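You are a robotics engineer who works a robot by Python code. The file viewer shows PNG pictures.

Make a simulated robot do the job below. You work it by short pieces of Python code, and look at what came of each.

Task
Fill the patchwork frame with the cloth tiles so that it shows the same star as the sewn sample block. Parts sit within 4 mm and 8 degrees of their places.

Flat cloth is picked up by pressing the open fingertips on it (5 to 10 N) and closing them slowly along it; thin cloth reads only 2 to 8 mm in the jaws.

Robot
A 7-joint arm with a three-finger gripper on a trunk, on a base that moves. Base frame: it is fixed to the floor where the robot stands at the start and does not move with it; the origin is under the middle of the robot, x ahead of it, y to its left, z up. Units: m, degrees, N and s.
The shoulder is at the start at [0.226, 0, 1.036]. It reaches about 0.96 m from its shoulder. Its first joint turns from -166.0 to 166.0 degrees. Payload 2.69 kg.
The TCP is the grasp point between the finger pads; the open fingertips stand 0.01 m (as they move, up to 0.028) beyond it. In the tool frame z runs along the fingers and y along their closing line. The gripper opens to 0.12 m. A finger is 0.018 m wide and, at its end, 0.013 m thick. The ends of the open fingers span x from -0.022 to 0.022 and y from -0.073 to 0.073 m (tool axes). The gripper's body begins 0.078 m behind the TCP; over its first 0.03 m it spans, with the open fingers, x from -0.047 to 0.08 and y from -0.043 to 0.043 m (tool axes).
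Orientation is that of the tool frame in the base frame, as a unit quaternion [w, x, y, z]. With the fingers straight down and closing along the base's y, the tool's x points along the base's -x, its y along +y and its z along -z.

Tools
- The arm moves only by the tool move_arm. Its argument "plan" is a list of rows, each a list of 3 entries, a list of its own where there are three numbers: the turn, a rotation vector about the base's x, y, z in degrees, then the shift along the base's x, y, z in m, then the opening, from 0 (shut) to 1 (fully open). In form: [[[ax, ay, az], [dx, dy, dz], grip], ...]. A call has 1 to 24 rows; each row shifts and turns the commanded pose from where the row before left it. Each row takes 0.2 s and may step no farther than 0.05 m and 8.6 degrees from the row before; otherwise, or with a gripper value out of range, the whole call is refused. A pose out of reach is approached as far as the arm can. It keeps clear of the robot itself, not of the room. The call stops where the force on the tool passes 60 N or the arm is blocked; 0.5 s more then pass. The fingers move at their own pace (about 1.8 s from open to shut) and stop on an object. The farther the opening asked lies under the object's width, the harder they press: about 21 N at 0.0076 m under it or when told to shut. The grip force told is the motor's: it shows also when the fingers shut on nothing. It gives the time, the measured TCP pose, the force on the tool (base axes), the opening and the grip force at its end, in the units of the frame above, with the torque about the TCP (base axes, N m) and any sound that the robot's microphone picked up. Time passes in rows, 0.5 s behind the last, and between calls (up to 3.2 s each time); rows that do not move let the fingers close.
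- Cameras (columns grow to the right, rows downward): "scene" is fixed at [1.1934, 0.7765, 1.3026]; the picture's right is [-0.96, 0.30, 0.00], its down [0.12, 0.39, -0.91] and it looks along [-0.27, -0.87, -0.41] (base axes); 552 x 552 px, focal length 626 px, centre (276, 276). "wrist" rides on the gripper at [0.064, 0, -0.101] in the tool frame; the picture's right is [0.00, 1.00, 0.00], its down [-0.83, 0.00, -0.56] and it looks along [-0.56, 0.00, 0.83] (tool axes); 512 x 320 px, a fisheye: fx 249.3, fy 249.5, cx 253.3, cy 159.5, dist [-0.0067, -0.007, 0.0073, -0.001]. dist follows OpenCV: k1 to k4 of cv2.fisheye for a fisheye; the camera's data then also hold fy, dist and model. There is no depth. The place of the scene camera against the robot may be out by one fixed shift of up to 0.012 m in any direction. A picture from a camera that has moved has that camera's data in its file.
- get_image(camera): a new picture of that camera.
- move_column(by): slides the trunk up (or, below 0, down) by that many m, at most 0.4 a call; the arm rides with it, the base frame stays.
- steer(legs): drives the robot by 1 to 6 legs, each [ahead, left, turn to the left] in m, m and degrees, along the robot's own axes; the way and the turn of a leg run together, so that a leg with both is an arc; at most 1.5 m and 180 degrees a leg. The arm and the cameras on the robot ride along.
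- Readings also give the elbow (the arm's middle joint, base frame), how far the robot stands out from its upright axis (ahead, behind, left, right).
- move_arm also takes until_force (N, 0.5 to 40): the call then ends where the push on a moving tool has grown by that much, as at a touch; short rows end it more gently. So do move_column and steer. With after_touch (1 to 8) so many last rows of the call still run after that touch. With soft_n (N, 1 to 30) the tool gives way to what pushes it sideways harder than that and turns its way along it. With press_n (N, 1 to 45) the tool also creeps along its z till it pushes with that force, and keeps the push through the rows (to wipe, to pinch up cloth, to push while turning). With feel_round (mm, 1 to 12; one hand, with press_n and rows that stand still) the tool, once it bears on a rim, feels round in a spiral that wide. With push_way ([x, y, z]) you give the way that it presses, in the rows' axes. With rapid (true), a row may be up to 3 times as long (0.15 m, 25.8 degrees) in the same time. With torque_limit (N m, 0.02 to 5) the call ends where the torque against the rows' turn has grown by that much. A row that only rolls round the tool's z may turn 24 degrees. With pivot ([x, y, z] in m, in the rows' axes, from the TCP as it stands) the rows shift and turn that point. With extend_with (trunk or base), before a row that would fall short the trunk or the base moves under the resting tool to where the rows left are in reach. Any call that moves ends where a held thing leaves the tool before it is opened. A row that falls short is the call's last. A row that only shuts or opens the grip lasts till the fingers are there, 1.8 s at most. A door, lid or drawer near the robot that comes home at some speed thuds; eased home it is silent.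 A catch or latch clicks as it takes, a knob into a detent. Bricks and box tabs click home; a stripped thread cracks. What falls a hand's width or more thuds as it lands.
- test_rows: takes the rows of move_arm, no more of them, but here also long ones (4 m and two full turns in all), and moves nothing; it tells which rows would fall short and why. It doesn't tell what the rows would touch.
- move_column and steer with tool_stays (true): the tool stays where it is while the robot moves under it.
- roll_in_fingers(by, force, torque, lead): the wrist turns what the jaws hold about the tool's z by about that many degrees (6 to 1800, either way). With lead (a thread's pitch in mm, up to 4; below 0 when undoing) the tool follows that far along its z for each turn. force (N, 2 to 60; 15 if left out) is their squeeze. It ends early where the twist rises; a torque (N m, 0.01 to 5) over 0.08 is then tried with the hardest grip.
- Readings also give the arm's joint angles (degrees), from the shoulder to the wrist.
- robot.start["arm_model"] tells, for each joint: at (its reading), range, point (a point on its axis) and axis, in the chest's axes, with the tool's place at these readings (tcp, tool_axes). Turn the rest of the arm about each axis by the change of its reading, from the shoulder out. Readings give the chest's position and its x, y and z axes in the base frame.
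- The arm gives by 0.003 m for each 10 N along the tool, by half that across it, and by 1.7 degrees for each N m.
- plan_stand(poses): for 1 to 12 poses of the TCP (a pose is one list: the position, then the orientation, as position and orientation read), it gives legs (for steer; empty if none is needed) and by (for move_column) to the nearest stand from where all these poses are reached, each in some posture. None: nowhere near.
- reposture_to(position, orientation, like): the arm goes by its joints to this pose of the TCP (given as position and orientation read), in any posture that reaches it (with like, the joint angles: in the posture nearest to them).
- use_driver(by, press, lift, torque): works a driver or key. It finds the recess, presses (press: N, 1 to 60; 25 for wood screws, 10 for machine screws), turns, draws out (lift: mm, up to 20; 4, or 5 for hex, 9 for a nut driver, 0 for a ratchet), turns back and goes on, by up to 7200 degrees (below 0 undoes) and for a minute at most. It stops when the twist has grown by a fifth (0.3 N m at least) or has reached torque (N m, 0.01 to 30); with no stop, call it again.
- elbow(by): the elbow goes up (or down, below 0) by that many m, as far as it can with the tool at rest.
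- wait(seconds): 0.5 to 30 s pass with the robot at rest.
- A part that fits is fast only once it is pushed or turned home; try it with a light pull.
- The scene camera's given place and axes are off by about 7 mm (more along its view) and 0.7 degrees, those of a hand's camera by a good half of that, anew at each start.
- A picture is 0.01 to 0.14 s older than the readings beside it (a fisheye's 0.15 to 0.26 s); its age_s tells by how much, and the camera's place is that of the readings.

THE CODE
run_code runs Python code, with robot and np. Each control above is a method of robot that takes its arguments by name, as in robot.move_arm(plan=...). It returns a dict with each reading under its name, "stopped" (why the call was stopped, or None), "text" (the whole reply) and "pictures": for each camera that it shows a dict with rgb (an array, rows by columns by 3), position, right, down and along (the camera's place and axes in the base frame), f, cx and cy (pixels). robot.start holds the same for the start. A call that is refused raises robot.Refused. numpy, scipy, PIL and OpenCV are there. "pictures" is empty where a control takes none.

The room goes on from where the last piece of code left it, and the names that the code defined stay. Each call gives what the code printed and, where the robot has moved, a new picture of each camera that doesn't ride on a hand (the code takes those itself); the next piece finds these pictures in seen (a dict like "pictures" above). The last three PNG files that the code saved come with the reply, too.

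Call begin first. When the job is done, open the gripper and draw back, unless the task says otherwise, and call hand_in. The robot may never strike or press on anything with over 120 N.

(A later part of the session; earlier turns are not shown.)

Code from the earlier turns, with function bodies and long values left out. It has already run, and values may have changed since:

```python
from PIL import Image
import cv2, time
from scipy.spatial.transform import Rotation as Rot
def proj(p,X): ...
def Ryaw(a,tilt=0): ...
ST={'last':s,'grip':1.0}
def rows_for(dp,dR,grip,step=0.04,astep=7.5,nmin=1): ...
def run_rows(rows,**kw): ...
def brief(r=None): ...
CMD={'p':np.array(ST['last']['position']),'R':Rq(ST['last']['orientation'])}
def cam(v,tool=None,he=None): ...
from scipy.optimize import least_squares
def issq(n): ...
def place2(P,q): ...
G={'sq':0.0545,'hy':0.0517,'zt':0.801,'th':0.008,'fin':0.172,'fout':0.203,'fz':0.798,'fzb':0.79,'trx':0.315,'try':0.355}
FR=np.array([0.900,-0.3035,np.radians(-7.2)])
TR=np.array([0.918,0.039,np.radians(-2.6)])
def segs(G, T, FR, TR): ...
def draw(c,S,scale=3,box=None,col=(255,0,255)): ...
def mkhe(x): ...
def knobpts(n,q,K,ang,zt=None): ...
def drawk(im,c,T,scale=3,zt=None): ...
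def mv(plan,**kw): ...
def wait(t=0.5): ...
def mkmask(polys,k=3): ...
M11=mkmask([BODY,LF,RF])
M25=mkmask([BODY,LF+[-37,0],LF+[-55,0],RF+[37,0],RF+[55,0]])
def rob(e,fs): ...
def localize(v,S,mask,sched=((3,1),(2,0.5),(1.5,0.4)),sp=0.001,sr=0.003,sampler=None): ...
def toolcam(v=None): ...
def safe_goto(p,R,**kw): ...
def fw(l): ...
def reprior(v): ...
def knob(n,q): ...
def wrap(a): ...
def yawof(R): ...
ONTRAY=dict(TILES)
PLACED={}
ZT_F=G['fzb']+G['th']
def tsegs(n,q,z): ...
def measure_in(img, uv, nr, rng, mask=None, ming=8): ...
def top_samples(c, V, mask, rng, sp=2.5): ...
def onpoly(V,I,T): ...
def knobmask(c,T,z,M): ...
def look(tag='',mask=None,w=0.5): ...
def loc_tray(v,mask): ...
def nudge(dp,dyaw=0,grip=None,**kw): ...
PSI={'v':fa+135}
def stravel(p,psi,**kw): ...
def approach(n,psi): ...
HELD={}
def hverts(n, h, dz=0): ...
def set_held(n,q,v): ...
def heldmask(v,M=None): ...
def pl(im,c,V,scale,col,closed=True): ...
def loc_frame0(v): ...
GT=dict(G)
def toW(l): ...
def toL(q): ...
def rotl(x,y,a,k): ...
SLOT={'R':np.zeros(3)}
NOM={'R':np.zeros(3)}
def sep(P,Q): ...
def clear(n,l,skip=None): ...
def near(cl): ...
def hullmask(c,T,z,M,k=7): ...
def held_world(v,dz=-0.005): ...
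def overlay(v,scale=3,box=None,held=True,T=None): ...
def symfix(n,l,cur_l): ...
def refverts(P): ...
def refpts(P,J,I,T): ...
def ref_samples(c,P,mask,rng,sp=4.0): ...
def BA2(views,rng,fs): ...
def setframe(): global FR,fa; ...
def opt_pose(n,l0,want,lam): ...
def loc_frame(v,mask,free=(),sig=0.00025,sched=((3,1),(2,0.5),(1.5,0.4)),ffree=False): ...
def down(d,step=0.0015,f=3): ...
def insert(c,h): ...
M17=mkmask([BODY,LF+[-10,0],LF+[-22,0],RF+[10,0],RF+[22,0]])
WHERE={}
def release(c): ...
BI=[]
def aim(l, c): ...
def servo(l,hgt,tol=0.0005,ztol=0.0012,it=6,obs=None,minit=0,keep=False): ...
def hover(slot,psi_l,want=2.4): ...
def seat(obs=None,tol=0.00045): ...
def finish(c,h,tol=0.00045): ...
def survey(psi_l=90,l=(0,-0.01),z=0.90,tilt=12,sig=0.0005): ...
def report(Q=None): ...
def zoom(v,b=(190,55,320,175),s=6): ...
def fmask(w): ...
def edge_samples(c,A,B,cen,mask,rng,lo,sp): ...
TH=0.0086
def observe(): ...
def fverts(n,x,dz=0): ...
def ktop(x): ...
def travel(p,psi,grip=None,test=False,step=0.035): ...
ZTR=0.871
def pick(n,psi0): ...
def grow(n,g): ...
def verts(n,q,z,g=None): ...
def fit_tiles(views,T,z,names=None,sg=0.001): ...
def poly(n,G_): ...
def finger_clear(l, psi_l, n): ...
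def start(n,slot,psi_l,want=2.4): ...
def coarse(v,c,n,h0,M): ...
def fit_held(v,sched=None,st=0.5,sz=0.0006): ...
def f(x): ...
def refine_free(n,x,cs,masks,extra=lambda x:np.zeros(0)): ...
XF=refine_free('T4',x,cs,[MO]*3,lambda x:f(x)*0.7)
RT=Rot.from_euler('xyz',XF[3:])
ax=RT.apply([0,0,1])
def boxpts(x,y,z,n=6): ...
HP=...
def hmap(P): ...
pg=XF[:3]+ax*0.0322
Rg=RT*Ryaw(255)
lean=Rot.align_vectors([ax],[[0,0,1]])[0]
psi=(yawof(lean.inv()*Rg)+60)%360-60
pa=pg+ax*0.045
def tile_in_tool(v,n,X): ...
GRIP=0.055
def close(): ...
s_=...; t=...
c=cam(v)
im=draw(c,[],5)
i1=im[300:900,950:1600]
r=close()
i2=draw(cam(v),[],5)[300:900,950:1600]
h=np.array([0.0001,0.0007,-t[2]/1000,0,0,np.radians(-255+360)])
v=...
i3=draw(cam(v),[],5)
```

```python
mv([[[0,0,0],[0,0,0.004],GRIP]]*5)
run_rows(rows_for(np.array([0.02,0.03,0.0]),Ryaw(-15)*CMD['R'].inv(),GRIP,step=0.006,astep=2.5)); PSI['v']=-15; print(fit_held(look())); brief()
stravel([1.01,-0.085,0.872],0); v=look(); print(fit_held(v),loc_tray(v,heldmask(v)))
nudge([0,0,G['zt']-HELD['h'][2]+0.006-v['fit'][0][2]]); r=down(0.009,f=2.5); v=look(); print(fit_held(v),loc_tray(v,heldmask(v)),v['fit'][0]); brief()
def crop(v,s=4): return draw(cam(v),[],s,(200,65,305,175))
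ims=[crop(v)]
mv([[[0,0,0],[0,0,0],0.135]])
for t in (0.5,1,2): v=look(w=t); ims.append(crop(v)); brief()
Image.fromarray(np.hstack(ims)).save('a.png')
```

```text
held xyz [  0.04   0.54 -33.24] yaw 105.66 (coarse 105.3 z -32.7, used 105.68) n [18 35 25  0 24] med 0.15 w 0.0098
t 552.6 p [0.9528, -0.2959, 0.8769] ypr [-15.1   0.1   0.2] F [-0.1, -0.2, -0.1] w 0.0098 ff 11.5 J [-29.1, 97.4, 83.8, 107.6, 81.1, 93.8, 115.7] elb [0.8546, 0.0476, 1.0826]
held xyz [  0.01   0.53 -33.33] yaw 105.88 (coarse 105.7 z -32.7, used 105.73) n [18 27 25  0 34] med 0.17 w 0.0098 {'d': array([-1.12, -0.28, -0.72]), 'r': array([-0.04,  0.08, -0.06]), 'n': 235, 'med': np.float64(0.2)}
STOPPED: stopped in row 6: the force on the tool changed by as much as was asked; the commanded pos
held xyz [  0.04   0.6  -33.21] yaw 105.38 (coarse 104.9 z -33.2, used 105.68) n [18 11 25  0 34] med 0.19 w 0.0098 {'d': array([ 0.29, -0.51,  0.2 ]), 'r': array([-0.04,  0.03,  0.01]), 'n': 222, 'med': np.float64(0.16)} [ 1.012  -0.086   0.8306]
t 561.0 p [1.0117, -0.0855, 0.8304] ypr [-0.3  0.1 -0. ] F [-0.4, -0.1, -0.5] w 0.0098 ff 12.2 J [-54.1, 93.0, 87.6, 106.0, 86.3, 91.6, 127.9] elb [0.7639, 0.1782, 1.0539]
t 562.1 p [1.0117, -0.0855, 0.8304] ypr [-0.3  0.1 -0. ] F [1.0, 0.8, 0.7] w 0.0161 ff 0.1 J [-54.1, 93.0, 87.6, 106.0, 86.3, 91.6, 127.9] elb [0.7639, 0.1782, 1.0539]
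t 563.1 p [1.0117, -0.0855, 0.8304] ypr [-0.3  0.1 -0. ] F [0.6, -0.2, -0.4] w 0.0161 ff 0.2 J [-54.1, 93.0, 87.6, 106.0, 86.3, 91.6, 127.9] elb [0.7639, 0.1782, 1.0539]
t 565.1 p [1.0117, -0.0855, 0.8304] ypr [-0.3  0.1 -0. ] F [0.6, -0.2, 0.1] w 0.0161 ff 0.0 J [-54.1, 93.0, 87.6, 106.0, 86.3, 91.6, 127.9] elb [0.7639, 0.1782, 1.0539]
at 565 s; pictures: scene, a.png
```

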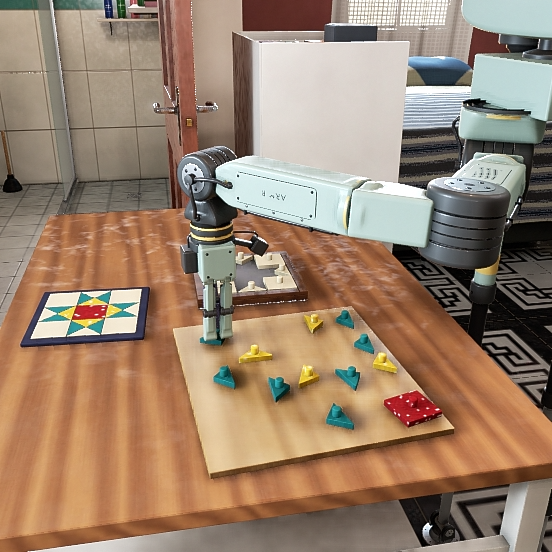

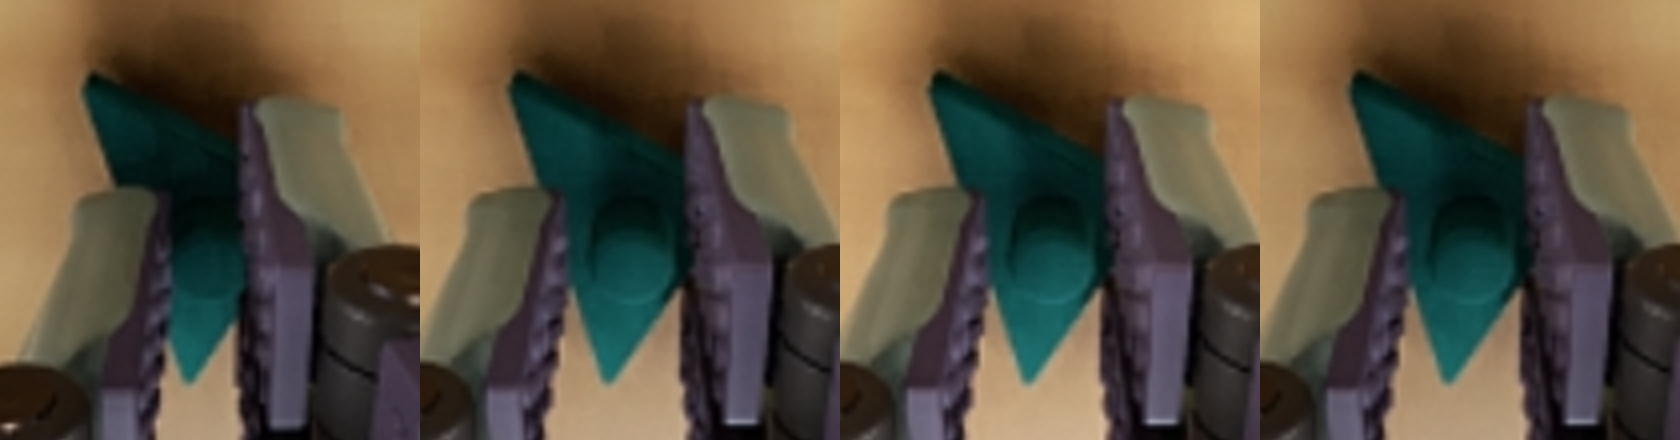

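```python
GRIP=0.06
def edge_score(c,img,V,M):
    t=np.linspace(0.07,0.93,36); X=[];E=[]; m=len(V)
    for lv in (0,1):
        W=V-[0,0,TH*lv]
        for i in range(m):
            A,B=W[i],W[(i+1)%m]; e=B-A
            if lv and np.array([e[1],-e[0],0])@(c['position']-A)/np.linalg.norm(e)/0.15<0.15: continue
            X.append(A+t[:,None]*e); E.append(np.tile(e,(len(t),1)))
    X=np.vstack(X);E=np.vstack(E); uv=proj(c,X); tg=proj(c,X+0.01*E)-uv; tg/=np.linalg.norm(tg,axis=1,keepdims=True); nr=np.stack([-tg[:,1],tg[:,0]],1)
    ok=M[np.clip(uv[:,1].round().astype(int),0,319),np.clip(uv[:,0].round().astype(int),0,511)]==0; uv=uv[ok];nr=nr[ok]
    if len(uv)<5: return 0
    sm=lambda P:cv2.remap(img,P[None,:,0].astype(np.float32),P[None,:,1].astype(np.float32),cv2.INTER_LINEAR)[0]
    return np.sqrt(np.linalg.norm(sm(uv+0.7*nr)-sm(uv-0.7*nr),axis=1)).mean()
def knob_shift(va,vb):
    # how far the picture between the fingers moved from va to vb (px, right and down)
    A=va['rgb'].astype(np.float32); B=vb['rgb'].astype(np.float32); return A,B
def stuck_test(v,n,q,z,h):
    c=cam(v); img=np.sqrt(c['rgb'].astype(np.float32)+8)*16; M=fmask(v['read']['width']); p,R=v['fit']
    g=np.arange(-0.001,0.00101,0.0005)
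    s0=max(edge_score(c,img,verts(n,q+[a,b,0],z),M) for a in g for b in g)
    s1=max(edge_score(c,img,p+R.apply(hverts(n,h+[a,0.003+b,0,0,0,0])),M) for a in g[1:-1] for b in g)
    return round(float(s0),2),round(float(s1),2)
def release(c):
    n=HELD['n']; slot=HELD['slot']; h=HELD['h'].copy(); q=toW(c); ims=[crop(ST['v'])]
    mv([[[0,0,0],[0,0,0],0.135]]); v=look(w=1.0); ims.append(crop(v))
    mv([[[0,0,0],[0,0,0.0015],0.135]]*3); v=look(w=0.8); loc_frame(v,hullmask(cam(v),{n:q},ZT_F,M17,11)); ims.append(crop(v))
    sc=stuck_test(v,n,q,ZT_F,h); print('  stayed / clings score',sc); ST['rel']=np.hstack(ims); ST['c']=c
    if sc[1]>sc[0]*0.97: Image.fromarray(ST['rel']).save('c.png'); raise RuntimeError('may cling')
    release2(c)
def release2(c):
    n=HELD['n']; slot=HELD['slot']; PLACED[n]=toW(c); WHERE[n]=slot; HELD.clear()
    mv([[[0,0,0],[0,0,0.004],0.135]]*3)
    psi=np.radians(yawof(CMD['R'])); nudge([0.025*np.cos(psi),0.025*np.sin(psi),0.012])
    v=look('r'); print('  after',loc_frame(v,M17,free=[n],sched=((2,0.6),(1.5,0.4))),v['cnt'][n]); PLACED.update(v['Q']); ST['v']=v
    l=toL(PLACED[n]); e=l-symfix(n,NOM[slot],l); print('  placed',n,slot,'off nominal',np.round(e[:2]*1000,1),round(np.degrees(e[2]),1),near(clear(n,l)))
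    z=zoom(v,(160,10,350,150),4.4 and 4); R_=ST['rel']; W=max(z.shape[1],R_.shape[1]); pad=lambda a:np.pad(a,((0,0),(0,W-a.shape[1]),(0,0)))
    Image.fromarray(np.vstack([pad(R_),pad(z)])).save('r_%s.png'%n)
def finish(c,h,tol=0.0005):
    n=HELD['n']; d=aim(HELD['ins'],c); m=int(np.ceil((h+0.001)/0.0015))
    rows=[[[0,0,0],[0,0,-(h+0.001)/m],GRIP] for i in range(m)]; rows[0][1][0]=float(d[0]); rows[0][1][1]=float(d[1])
    p0=CMD['p'].copy(); r=mv(rows,until_force=2.5); CMD['p'][:2]=p0[:2]+d[:2]
    c,h=observe()
    print('  down: h %.1f F %s'%(h*1000,ST['last']['force']),near(clear(n,c)),ST['s'][0])
    if h>0.0035: raise RuntimeError('early touch')
    for b in BI: b[2]=h-CMD['p'][2]
    c,h=seat((c,h),tol); release(c)
def pick(n,psi):
    q=ONTRAY[n]; kx=knob(n,q)
    if CMD['p'][2]<ZTR-0.005: nudge([0,0,ZTR-CMD['p'][2]])
    stravel([*kx,ZTR],psi,grip=0.2)
    nudge(np.array([*kx,0.845])-np.array(ST['last']['position']))
    fwd=np.array([np.cos(np.radians(psi)),np.sin(np.radians(psi))]); bs=[]
    for att in range(3):
        for i in range(9):
            v=look('p',M25); L=loc_tray(v,M25); p=v['fit'][0]
            c=cam(v); qq=q.copy()
            for rng in (2,1.5):
                I,T,uv,nr=top_samples(c,verts(n,qq,G['zt']),knobmask(c,{n:qq},G['zt'],M25),rng,sp=1.5)
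                qq=least_squares(lambda z:np.concatenate([rob(((proj(c,onpoly(verts(n,z,G['zt']),I,T))-uv)*nr).sum(1),0.4)*0.5,(z-q)/([0.0003,0.0003,0.012] if att==0 else [0.001,0.001,0.04])]),qq,x_scale=0.001).x
            tg=np.array([*(knob(n,qq)-0.0001*fwd),0.8286]); e=tg-p; bs.append(p-CMD['p'])
            if abs(e[:2]@fwd)<0.0004 and np.abs(e[:2]).max()<0.0012 and -0.0009<e[2]<0.0012: break
            if i==8: break
            d=tg-np.mean(bs[-3:],0)-CMD['p']
            if np.abs(e[:2]).max()>0.003: d[2]=0
            if np.linalg.norm(d)<0.0005: d[:2]+=0.0004*fwd*np.sign(e[:2]@fwd)
            if ST['last']['force'][2]>2.5: d[2]=max(d[2],0.001)
            r=nudge(d,**({'until_force':5} if d[2]<-0.003 else {}))
        assert np.abs(e).max()<0.002
        r=close(); print('pick',n,'psi %.1f it%d'%(psi,i),'e',np.round(e*1000,1),L['med'],'tile shift',np.round((qq-q)*[1000,1000,57.3],1),'w',r['width'],r['finger_force'],'j7',ST['last']['joint angles'][6])
        if r['width']<0.0106 or att==2: break
        mv([[[0,0,0],[0,0,0],0.2]]); q=qq
    del ONTRAY[n]; v1=look('g',M11); set_held(n,qq,v); loc_tray(v1,heldmask(v1)); set_held(n,qq,v1); HELD['h0'][1]=0.0003
    fit_held(v1)
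    assert 0.009<ST['last']['width']<0.013
    mv([[[0,0,0],[0,0,0.004],GRIP]]*2+[[[0,0,0],[0,0,0.0085],GRIP]]*4)
    v2=look('g'); print(' ',fit_held(v2)); ST['v']=v2
# test of the check on the tray
hT=HELD['h'].copy(); v0=look(); loc_tray(v0,heldmask(v0,M17)); qT,_=held_world(v0)
mv([[[0,0,0],[0,0,0.0015],0.135]]*3); v=look(w=0.8); loc_tray(v,heldmask(v,M17)); print(stuck_test(v,'T4',qT,G['zt'],hT)); i1=crop(v)
HELD.clear(); mv([[[0,0,0],[0,0,0.004],0.135]]*3); nudge([0.025,0,0.012]); v=look('r',M17); print(loc_tray(v,M17))
o=fit_tiles([v],{'T4':qT},G['zt']); print(o,qT); ONTRAY['T4']=o['T4'][0][:3]
Image.fromarray(np.hstack([i1,draw(cam(v),segs(G,ONTRAY,FR,TR),4,(200,20,305,130))])).save('b.png')
c,h=start('T4','Tb0',90)
```

```text
(6.0, 4.6)
{'d': array([-0.16, -0.19,  1.46]), 'r': array([0.08, 0.05, 0.09]), 'n': 173, 'med': np.float64(0.17)}
{'T4': (array([ 1.013 , -0.0874,  1.8257, -0.0001]), 126, np.float64(0.052692328214775985))} [ 1.0125 -0.0877  1.8401]
finger gap (2.2, 'C4')
pick T4 psi 104.6 it4 e [-0.2  0.3 -0.1] 0.15 tile shift [-0.2  0.5  0.3] w 0.0105 11.9 j7 23.5
  held xyz [  1.25   1.24 -32.68] yaw -1.19 (coarse -0.8 z -32.1, used -1.38) n [ 8  2 40  0  0 42] med 0.15 w 0.0105
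 slot Tb0 final [ 56.8 -19.4] {'rx': 0.7, 'S1': 0.6, 'C4': 1.6, 'T6': 1.6} insert [ 53.8 -17.9] 0.0 {'rx': 3.7, 'S1': 2.2, 'C4': 2.6, 'T6': 2.2}
   it2 h 12.9 e [-0.25 -0.58] da 0.04 F [-0.5, 0.8, -0.7] cl {'rx': 3.5, 'S1': 2.8, 'C4': 2.1, 'T6': 1.6} | d[ 0.5 -0.1 -0. ] tr33:0.16 sm63:0.12 fr109:0.24 pl343:0.09 
  held xyz [  1.13   0.98 -32.68] yaw -1.57 (coarse -2.3 z -32.6, used -1.57) n [ 8  2 25  0  0 42] med 0.14 w 0.0105 j7 15.7
at 594 s; pictures: scene, b.png, a.png
```

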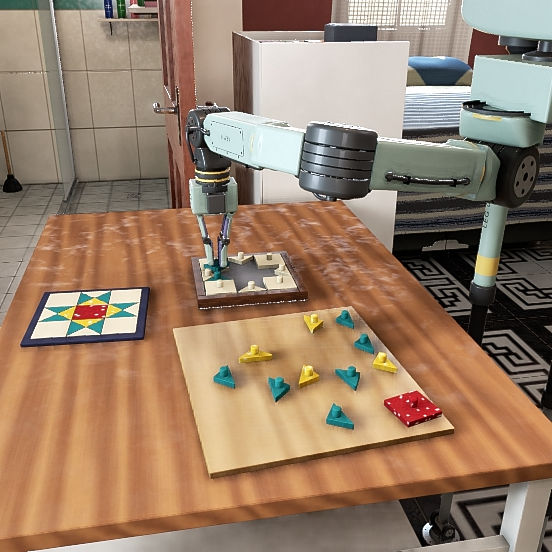

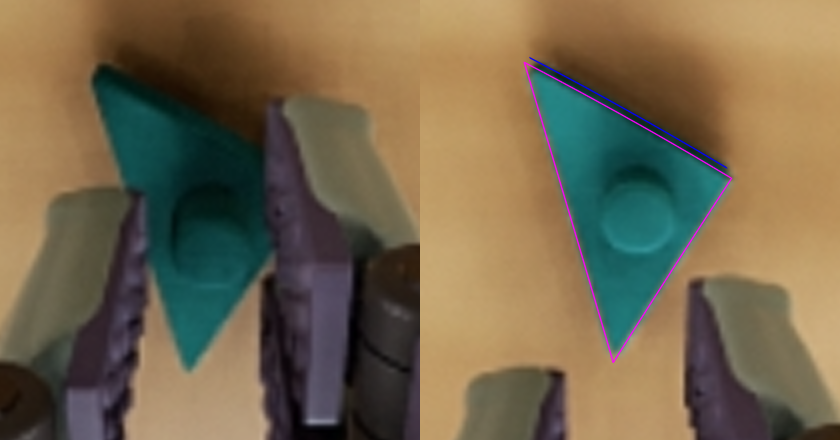

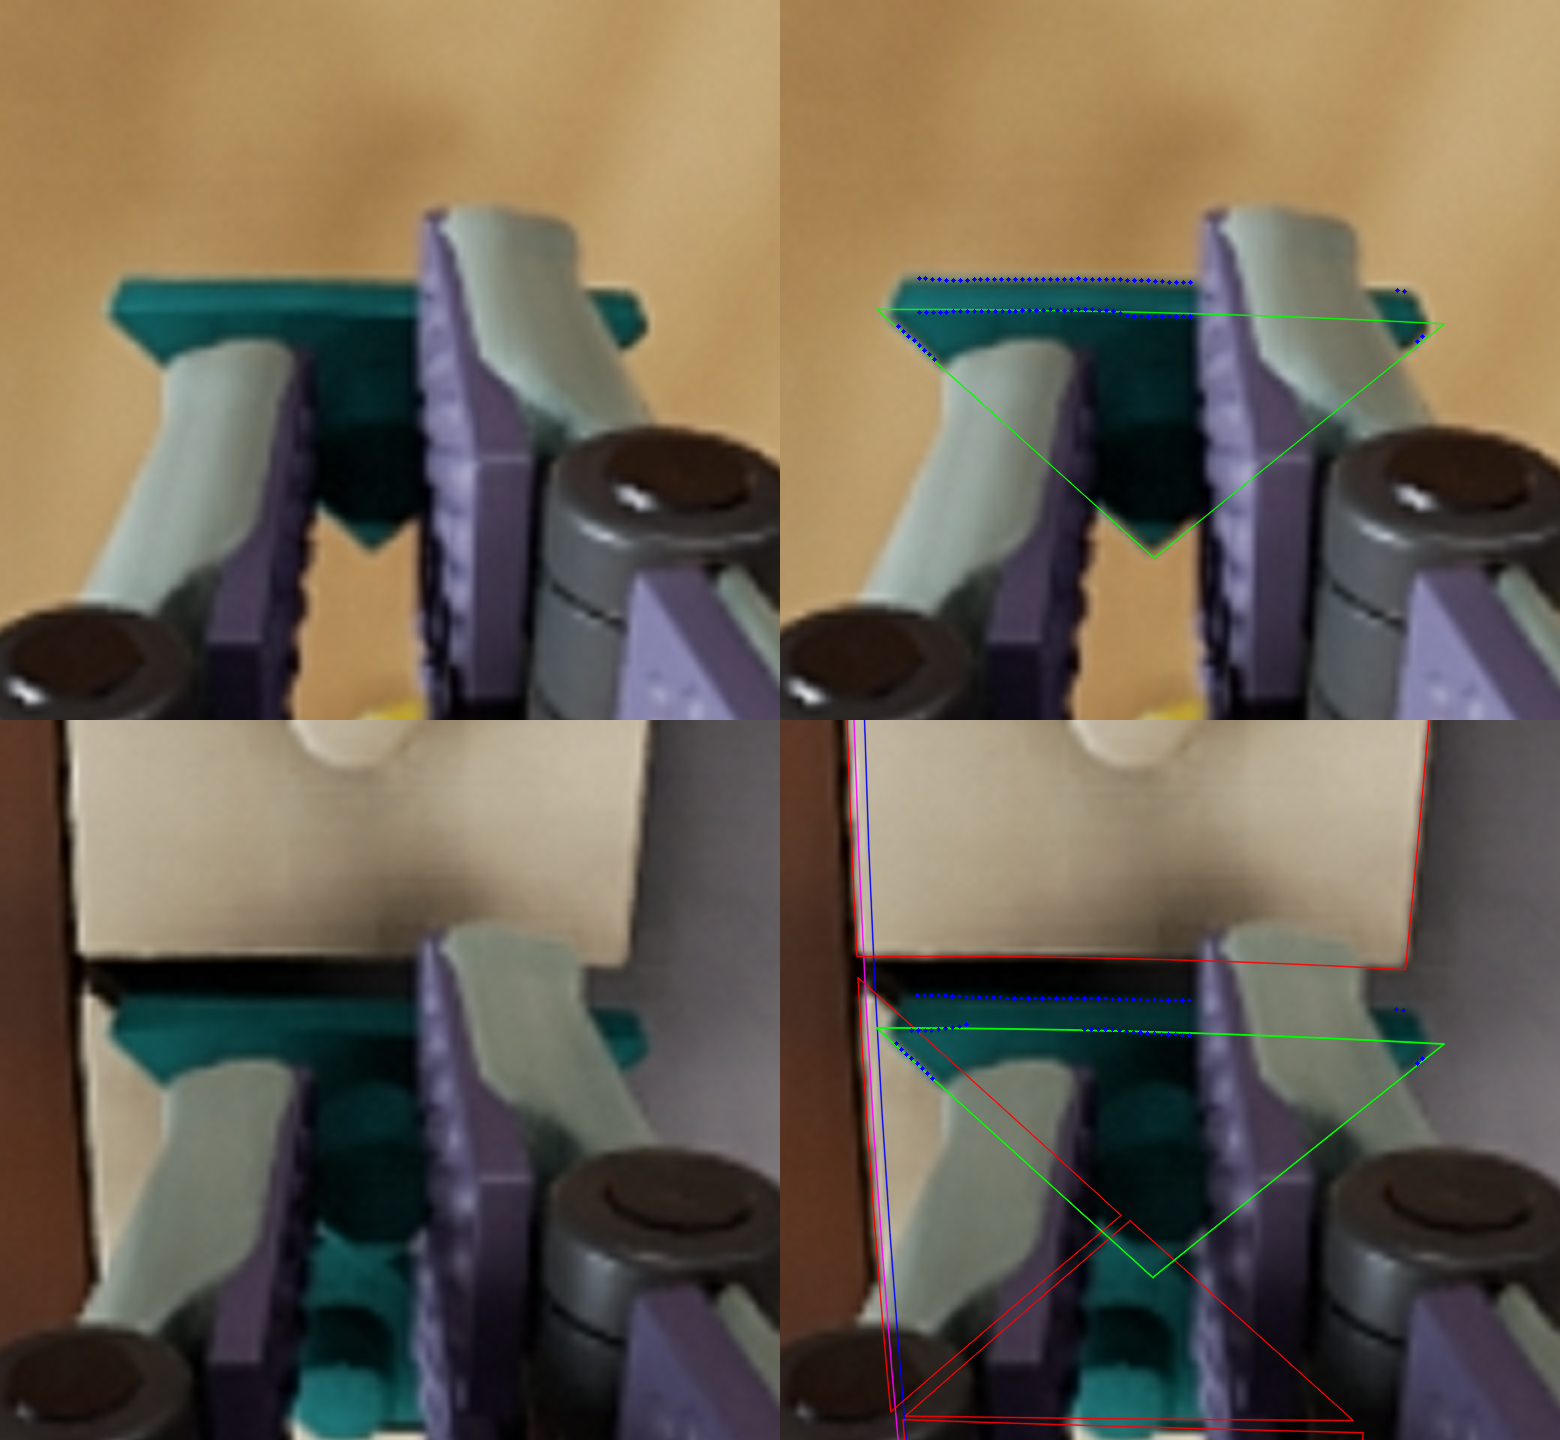

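```python
finish(c,h)
```

```text
STOPPED: stopped in row 10: the force on the tool changed by as much as was asked; the commanded po
  down: h 0.3 F [0.1, -0.3, 0.1] {'rx': 3.2, 'S1': 2.3, 'C4': 2.3, 'T6': 1.8} held xyz [  0.3    0.84 -32.32] yaw 1.00 (coarse 1.6 z -32.1, used -1.50) n [ 8  1 34  0  0 19] med 0.24 w 0.0101
   it1 h 1.2 e [-0.25 -0.15] da 0.01 F [-0.7, 0.9, -0.5] cl {'rx': 0.5, 'S1': 0.8, 'C4': 1.3, 'T6': 1.7} | d[ 0.7 -1.2  1. ] tr31:0.13 sm60:0.09 fr106:0.25 pl379:0.10 
  stayed / clings score (6.17, 6.0)
Traceback (most recent call last):
  File "code66", line 2, in <module>
    finish(c,h)
    ~~~~~~^^^^^
  File "code65", line 48, in finish
    c,h=seat((c,h),tol); release(c)
                         ~~~~~~~^^^
  File "code65", line 30, in release
    if sc[1]>sc[0]*0.97: Image.fromarray(ST['rel']).save('c.png'); raise RuntimeError('may cling')
                                                                   ^^^^^^^^^^^^^^^^^^^^^^^^^^^^^^^
RuntimeError: may cling
at 602 s; pictures: scene, c.png
```

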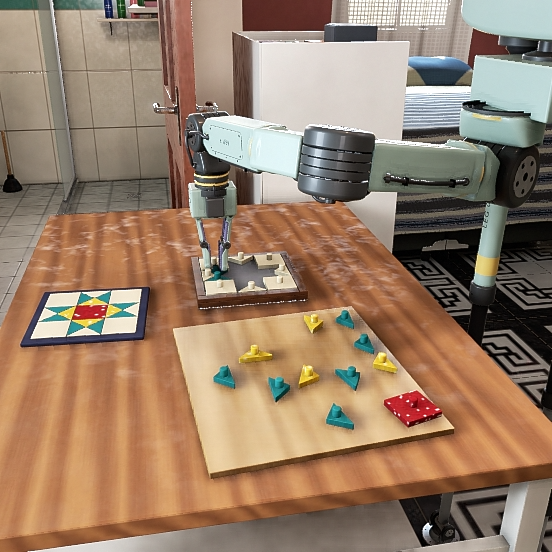

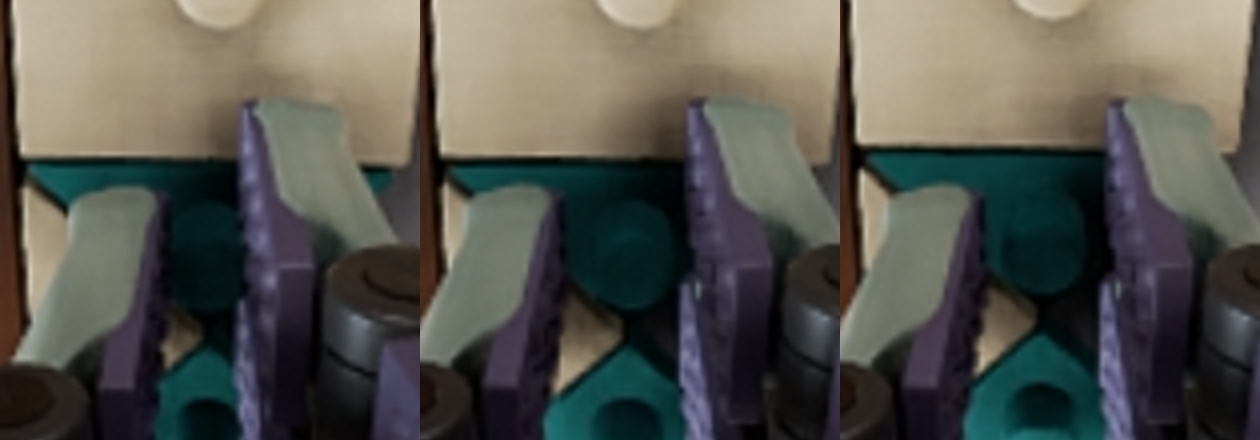

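```python
def release(c):
    ims=[crop(ST['v'])]
    mv([[[0,0,0],[0,0,0],0.135]]); v=look(w=1.0); ims.append(crop(v))
    mv([[[0,0,0],[0,0,0.0013],0.135]]*3); v=look(w=0.8); ims.append(crop(v))
    ST['rel']=np.hstack(ims); ST['c']=c
    im=np.hstack(ims); Image.fromarray(np.uint8(255*(im/255.)**0.7)).save('c.png')
def release2():
    c=ST['c']; n=HELD['n']; slot=HELD['slot']; PLACED[n]=toW(c); WHERE[n]=slot; HELD.clear()
    mv([[[0,0,0],[0,0,0.004],0.135]]*3)
    psi=np.radians(yawof(CMD['R'])); nudge([0.025*np.cos(psi),0.025*np.sin(psi),0.012])
    v=look('r'); print('  after',loc_frame(v,M17,free=[n],sched=((2,0.6),(1.5,0.4))),v['cnt'][n]); PLACED.update(v['Q']); ST['v']=v
    l=toL(PLACED[n]); e=l-symfix(n,NOM[slot],l); print('  placed',n,slot,'off nominal',np.round(e[:2]*1000,1),round(np.degrees(e[2]),1),near(clear(n,l)))
    Image.fromarray(zoom(v,(160,10,350,150),4)).save('b.png')
def start(n,slot,psi_l,want=2.4):
    fc_=finger_clear(SLOT[slot],psi_l,n); print('finger gap',fc_); assert fc_[0]>0.6
    rel=psi_l-np.degrees(SLOT[slot][2]); psi=np.degrees(ONTRAY[n][2])+rel
    psi=(psi+30)%360-30
    pick(n,psi); c,h=hover(slot,psi_l,want)
    Image.fromarray(zoom(ST['v'],s=5)).save('a.png'); return c,h
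release2()
c,h=start('T2','Ta1',78); finish(c,h)
```

```text
after d[-0.6 -0.4 -0.5] tr55:0.23 sm66:0.16 fr94:0.15 pl358:0.09 {'T4': [-0.1, -0.3, 2.3]} 57
  placed T4 Tb0 off nominal [ 0.9 -1. ] 2.3 {'rx': 0.2, 'S1': -0.4, 'C4': 0.9, 'T6': 1.8}
finger gap (4.0, 'C3')
pick T2 psi 64.9 it8 e [-0.2  0.7 -0.2] 0.24 tile shift [-0.1 -0.1  0.5] w 0.0098 11.9 j7 62.1
  held xyz [  0.29   0.92 -31.82] yaw -80.22 (coarse -77.6 z -31.6, used -78.53) n [31  4  5  6] med 0.13 w 0.0098
 slot Ta1 final [-19.4  56.8] {'ry': 0.7, 'S4': 0.6, 'C3': 0.9} insert [-17.9  53.4] 0.1 {'S4': 2.2, 'C3': 2.2}
   it2 h 12.9 e [0.22 0.4 ] da 0.00 F [0.1, -0.7, 0.4] cl {'S4': 2.0, 'C3': 2.6} | d[ 0.7 -0.8  0.1] tr69:0.20 sm39:0.12 fr111:0.28 pl393:0.17 
  held xyz [  0.2    0.93 -31.92] yaw -80.67 (coarse -80.8 z -31.6, used -80.50) n [32  4  0  6] med 0.15 w 0.0098 j7 23.4
STOPPED: stopped in row 10: the force on the tool changed by as much as was asked; the commanded po
  down: h 0.6 F [-0.3, -0.5, -0.4] {'S4': 2.1, 'C3': 2.4} held xyz [  0.25   0.91 -31.86] yaw -80.67 (coarse -81.3 z -31.6, used -80.58) n [30  2  5 11] med 0.24 w 0.0098
   it1 h 0.6 e [-0.05  0.34] da 0.03 F [0.2, 0.5, 0.3] cl {'ry': 1.0, 'S4': 0.7, 'C3': 1.1} | d[-0.9 -0.7  0.3] tr68:0.16 sm37:0.08 fr116:0.28 pl393:0.20
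at 640 s; pictures: scene, b.png, a.png, c.png
```

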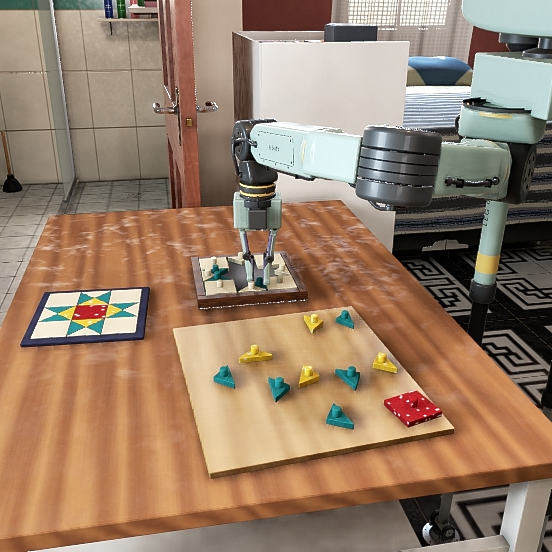

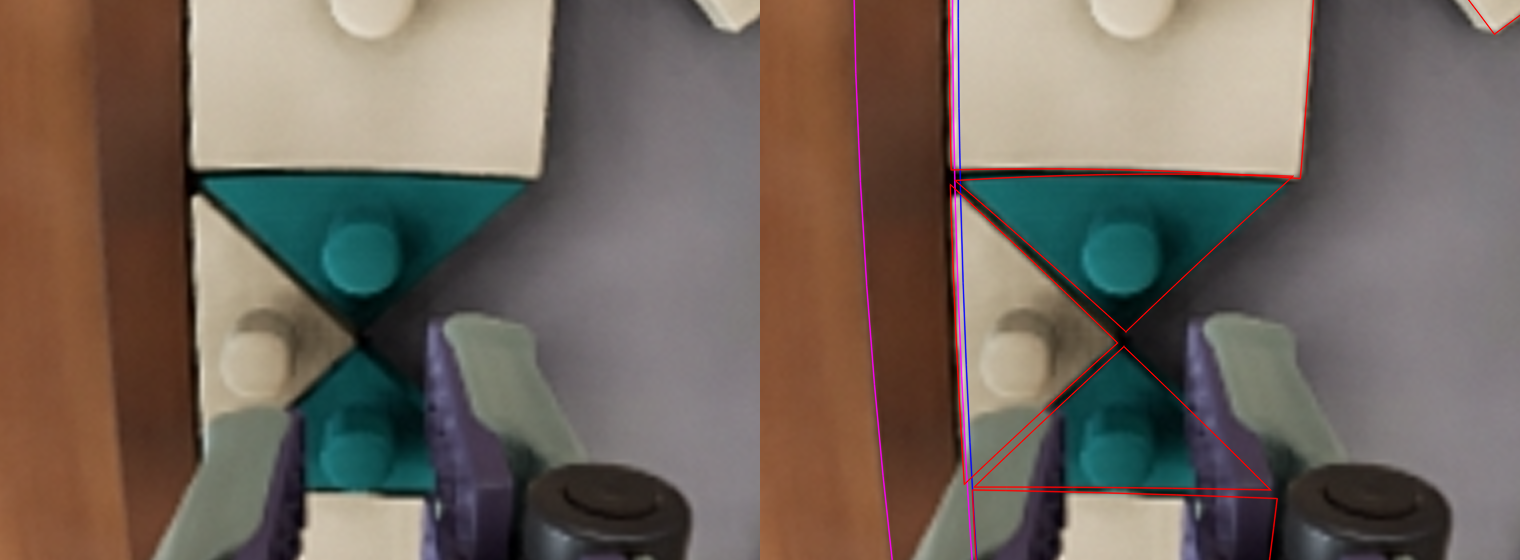

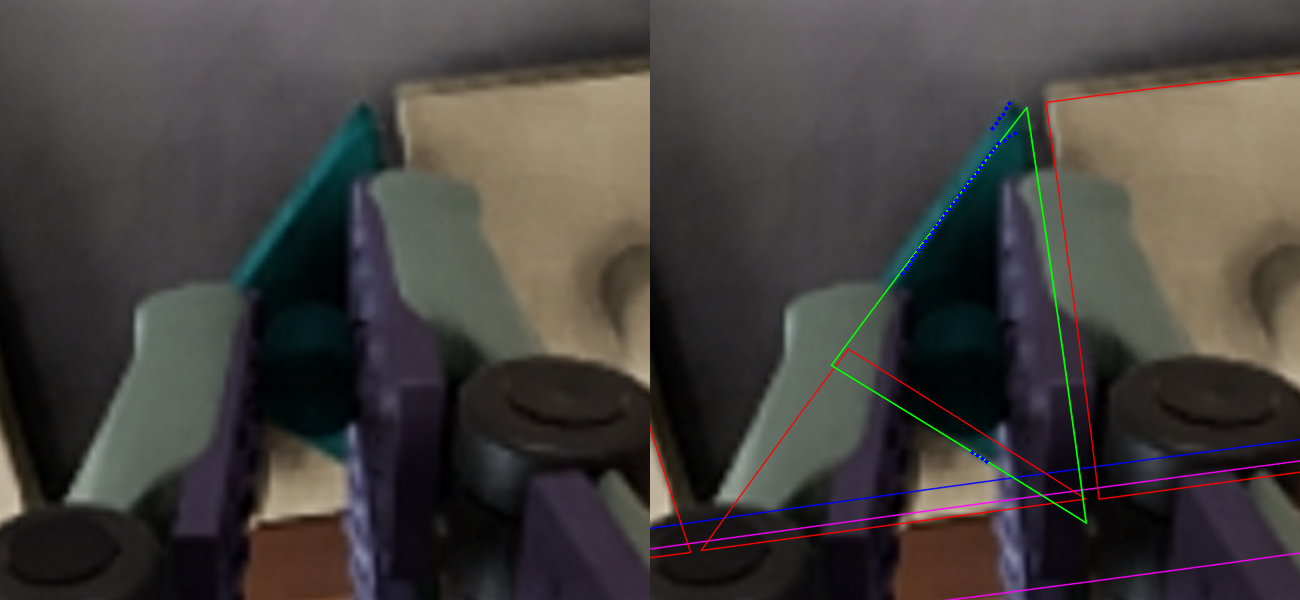

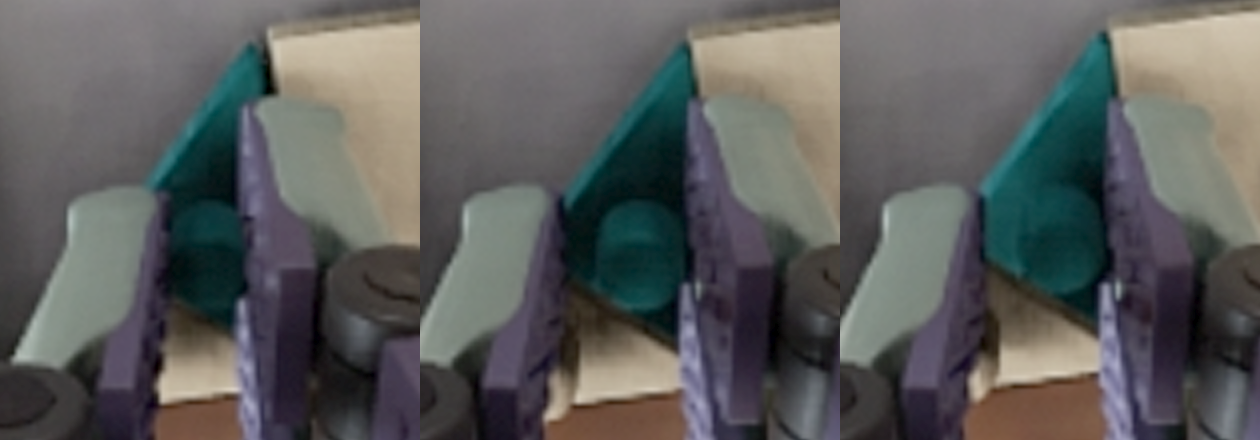

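```python
release2()
c,h=start('T7','Tb1',180); finish(c,h)
```

```text
after d[-0.2 -0.2  0.5] tr100:0.21 sm39:0.09 fr89:0.23 pl377:0.17 {'S4': [-0.4, -0.2, -0.1], 'T2': [-1.6, -0.5, -0.3]} 48
  placed T2 Ta1 off nominal [-2.2 -0.3] -0.3 {'ry': 1.7, 'S4': -0.5, 'C3': 2.6}
finger gap (2.3, 'C3')
pick T7 psi 174.0 it5 e [ 0.2 -0.6 -0.5] 0.19 tile shift [-0.3  0.   0.2] w 0.0106 9.0 j7 -26.1
pick T7 psi 174.0 it0 e [ 0.1 -0.8 -0.5] 0.19 tile shift [-0.1 -0.1  0.2] w 0.0109 9.4 j7 -26.1
pick T7 psi 174.0 it8 e [ 0.4 -0.5 -0.4] 0.2 tile shift [0.3 0.3 1.2] w 0.0107 9.2 j7 -26.2
  held xyz [ -0.37   0.89 -32.41] yaw 2.95 (coarse 3.2 z -32.8, used 2.86) n [ 7  2 45  0  0 45] med 0.14 w 0.0107
 slot Tb1 final [18.5 56.8] {'ry': 0.7, 'S2': 0.5, 'C3': 0.6, 'T6': 2.4, 'T2': 3.2} insert [16.9 53. ] -0.2 {'S2': 2.2, 'C3': 2.2, 'T6': 3.5, 'T2': 3.0}
   it2 h 12.5 e [ 0.09 -0.33] da 0.03 F [-0.7, 0.2, -0.4] cl {'S2': 2.3, 'C3': 1.8, 'T6': 3.6, 'T2': 2.7} | d[-0.  -0.5  0. ] tr191:0.25 fr95:0.33 pl464:0.11 
  held xyz [ -0.37   0.88 -32.37] yaw 2.89 (coarse 2.8 z -32.8, used 2.89) n [ 8  2 45  0  0 45] med 0.14 w 0.0107 j7 -68.0
STOPPED: stopped in row 10: the force on the tool changed by as much as was asked; the commanded po
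  down: h 0.9 F [0.0, 0.3, 0.3] {'S2': 2.1, 'C3': 2.4, 'T6': 3.4, 'T2': 3.3} held xyz [  0.2    0.21 -32.21] yaw 3.27 (coarse 3.7 z -31.3, used 2.89) n [ 0  1 29  0  0 45] med 0.10 w 0.0107
   it4 h 0.9 e [-0.14 -0.41] da 0.26 F [0.3, 0.3, 0.2] cl {'ry': 0.3, 'S2': 0.5, 'C3': 0.4, 'T6': 2.7, 'T2': 3.6} | d[ 0.6 -0.7  0.5] tr182:0.25 fr99:0.27 pl493:0.12
at 693 s; pictures: scene, b.png, a.png, c.png
```

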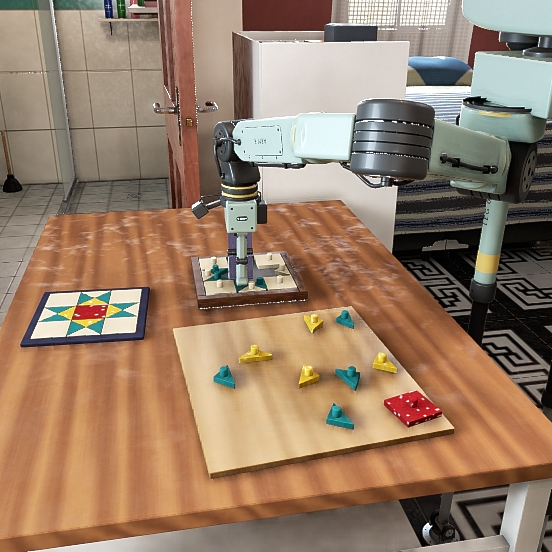

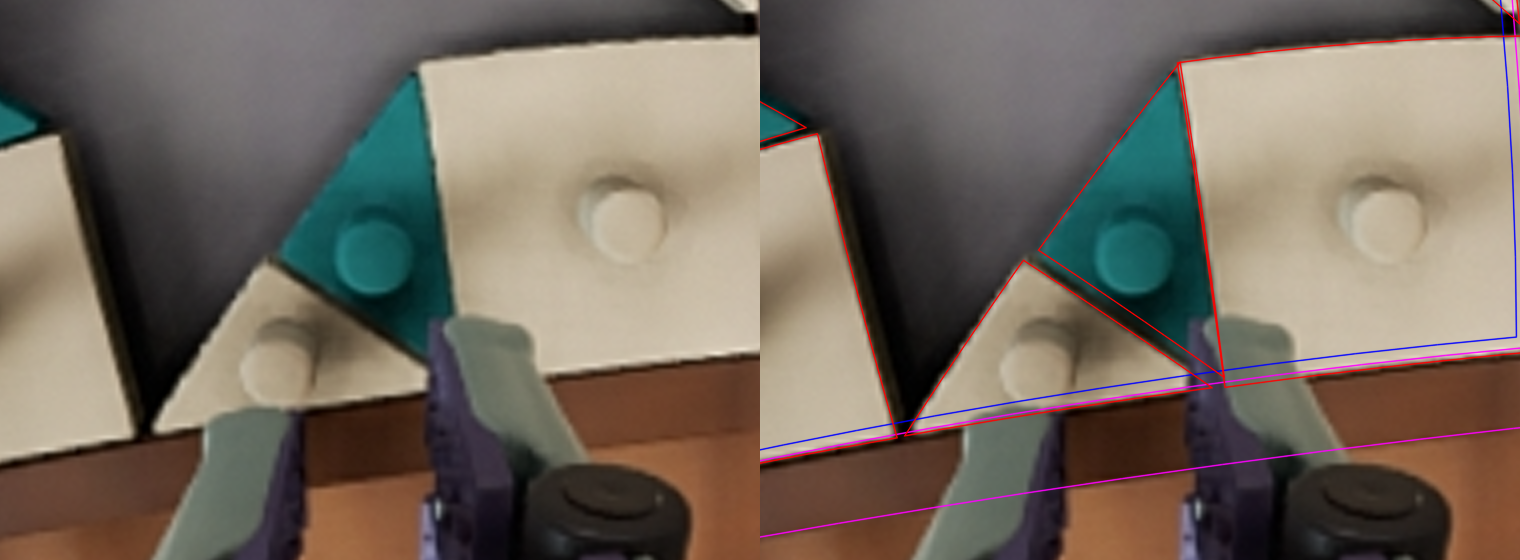

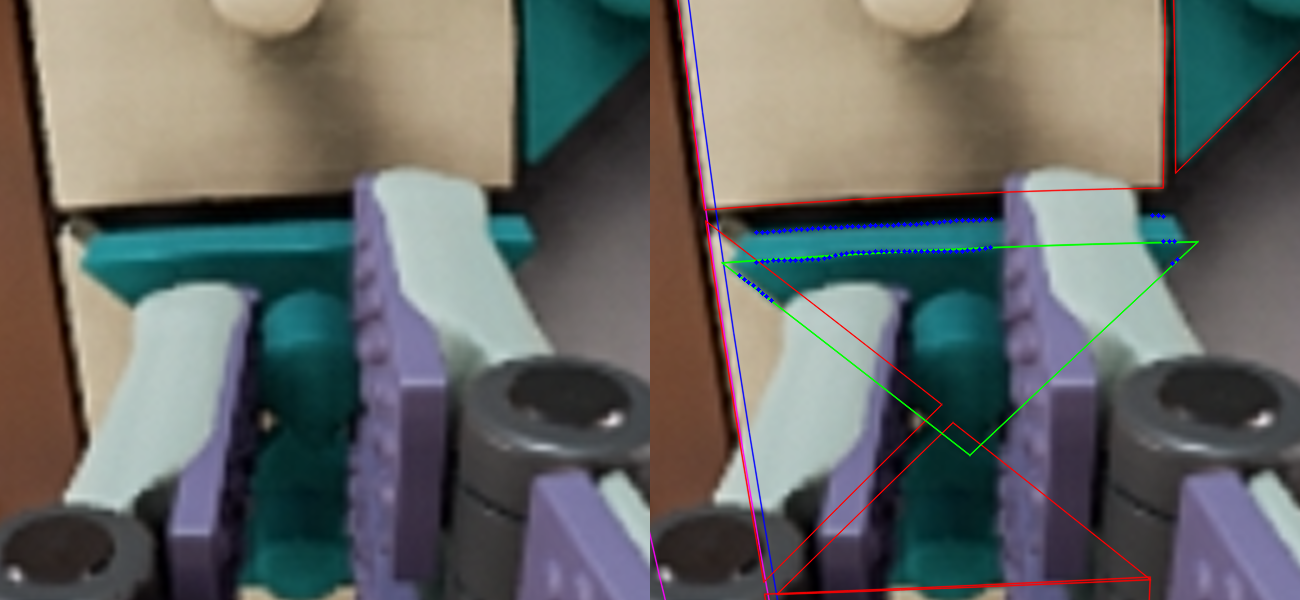

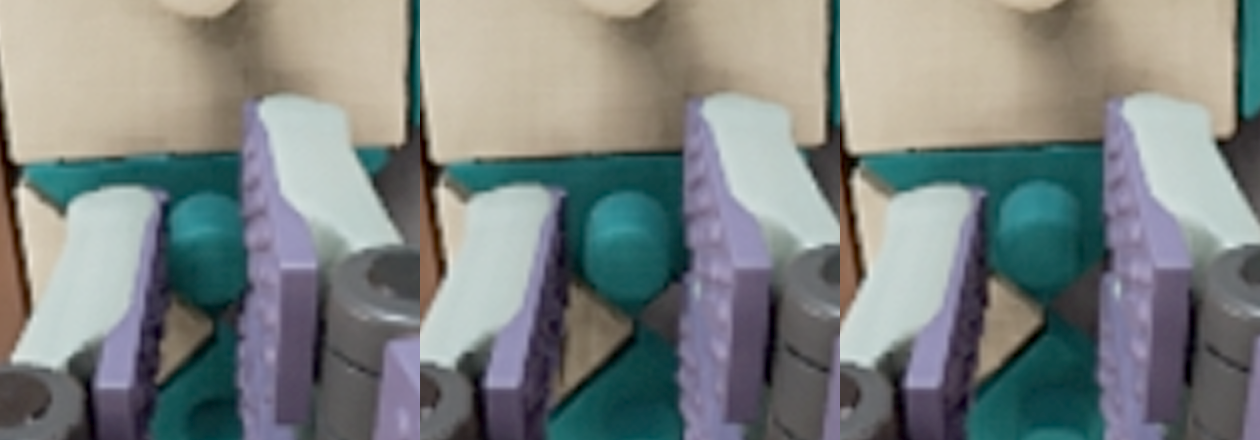

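```python
def pick(n,psi):
    q=ONTRAY[n]; kx=knob(n,q)
    if CMD['p'][2]<ZTR-0.005: nudge([0,0,ZTR-CMD['p'][2]])
    stravel([*kx,ZTR],psi,grip=0.2)
    nudge(np.array([*kx,0.845])-np.array(ST['last']['position']))
    fwd=np.array([np.cos(np.radians(psi)),np.sin(np.radians(psi))]); bs=[]
    for att in range(3):
        for i in range(9):
            v=look('p',M25); L=loc_tray(v,M25); p=v['fit'][0]
            c=cam(v); qq=q.copy()
            for rng in (2,1.5):
                I,T,uv,nr=top_samples(c,verts(n,qq,G['zt']),knobmask(c,{n:qq},G['zt'],M25),rng,sp=1.5)
                qq=least_squares(lambda z:np.concatenate([rob(((proj(c,onpoly(verts(n,z,G['zt']),I,T))-uv)*nr).sum(1),0.4)*0.5,(z-q)/([0.0003,0.0003,0.012] if att==0 else [0.001,0.001,0.04])]),qq,x_scale=0.001).x
            tg=np.array([*(knob(n,qq)-0.0003*fwd),0.8286]); e=tg-p; bs.append(p-CMD['p'])
            if abs(e[:2]@fwd)<0.0004 and np.abs(e[:2]).max()<0.0012 and -0.0009<e[2]<0.0012 and (att==0 or i>0): break
            if i==8: break
            d=tg-np.mean(bs[-3:],0)-CMD['p']
            if np.abs(e[:2]).max()>0.003: d[2]=0
            if np.linalg.norm(d)<0.0005: d[:2]+=0.0004*fwd*np.sign(e[:2]@fwd)
            if ST['last']['force'][2]>2.5: d[2]=max(d[2],0.001)
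            r=nudge(d,**({'until_force':5} if d[2]<-0.003 else {}))
        assert np.abs(e).max()<0.002
        r=close(); print('pick',n,'psi %.1f it%d'%(psi,i),'e',np.round(e*1000,1),'fwd %.1f'%(e[:2]@fwd*1000),L['med'],'tile shift',np.round((qq-q)*[1000,1000,57.3],1),'w',r['width'],r['finger_force'],'j7',ST['last']['joint angles'][6])
        if r['width']<0.0107 or att==2: break
        mv([[[0,0,0],[0,0,0],0.2]]); q=qq
    del ONTRAY[n]; v1=look('g',M11); set_held(n,qq,v); loc_tray(v1,heldmask(v1)); set_held(n,qq,v1); HELD['h0'][1]=0.0005
    fit_held(v1)
    assert 0.009<ST['last']['width']<0.013
    mv([[[0,0,0],[0,0,0.004],GRIP]]*2+[[[0,0,0],[0,0,0.0085],GRIP]]*4)
    v2=look('g'); print(' ',fit_held(v2)); ST['v']=v2
release2()
c,h=start('T8','Tb3',0); finish(c,h)
```

```text
after d[ 0.  -0.1 -0.7] tr204:0.30 fr76:0.24 pl418:0.15 {'T7': [-0.7, 0.6, 0.5]} 58
  placed T7 Tb1 off nominal [-0.8  1.7] 0.3 {'ry': -0.2, 'S2': 1.4, 'C3': -0.4, 'T6': 3.3, 'T2': 3.2}
finger gap (1.8, 'C1')
pick T8 psi -1.9 it8 e [-0.8 -1.  -1. ] fwd -0.7 0.16 tile shift [-0.   0.1 -0.3] w 0.0102 11.2 j7 145.6
  held xyz [  0.08   0.79 -33.21] yaw 1.28 (coarse 1.3 z -33.0, used 1.30) n [ 9  3 36  0  0 44] med 0.16 w 0.0102
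 slot Tb3 final [-19.5 -56.8] {'ry': 0.7, 'S3': 0.7, 'C1': 0.6} insert [-18.  -53.1] 0.0 {'S3': 2.2, 'C1': 2.2}
   it2 h 12.9 e [-0.29 -0.47] da 0.24 F [0.1, 0.4, -0.5] cl {'S3': 2.3, 'C1': 2.5} | d[-0.6  0.2  0.5] tr65:0.10 fr86:0.19 pl445:0.14 
  held xyz [  0.07   0.74 -33.17] yaw 1.16 (coarse 0.9 z -33.0, used 1.27) n [ 9  3 26  0  0 39] med 0.16 w 0.0101 j7 95.5
  down: h -0.1 F [0.1, -0.1, 0.3] {'S3': 2.3, 'C1': 1.9} held xyz [  0.16   0.75 -32.99] yaw 1.75 (coarse 2.5 z -32.5, used 1.28) n [ 8  2 43  0  0 44] med 0.22 w 0.0101
   it1 h 0.9 e [ 0.24 -0.33] da 0.24 F [-0.4, 0.3, 0.1] cl {'ry': 1.0, 'S3': 0.3, 'C1': 1.1} | d[-0.1 -0.   0.7] tr60:0.10 fr85:0.22 pl453:0.15
at 737 s; pictures: scene, b.png, a.png, c.png
```

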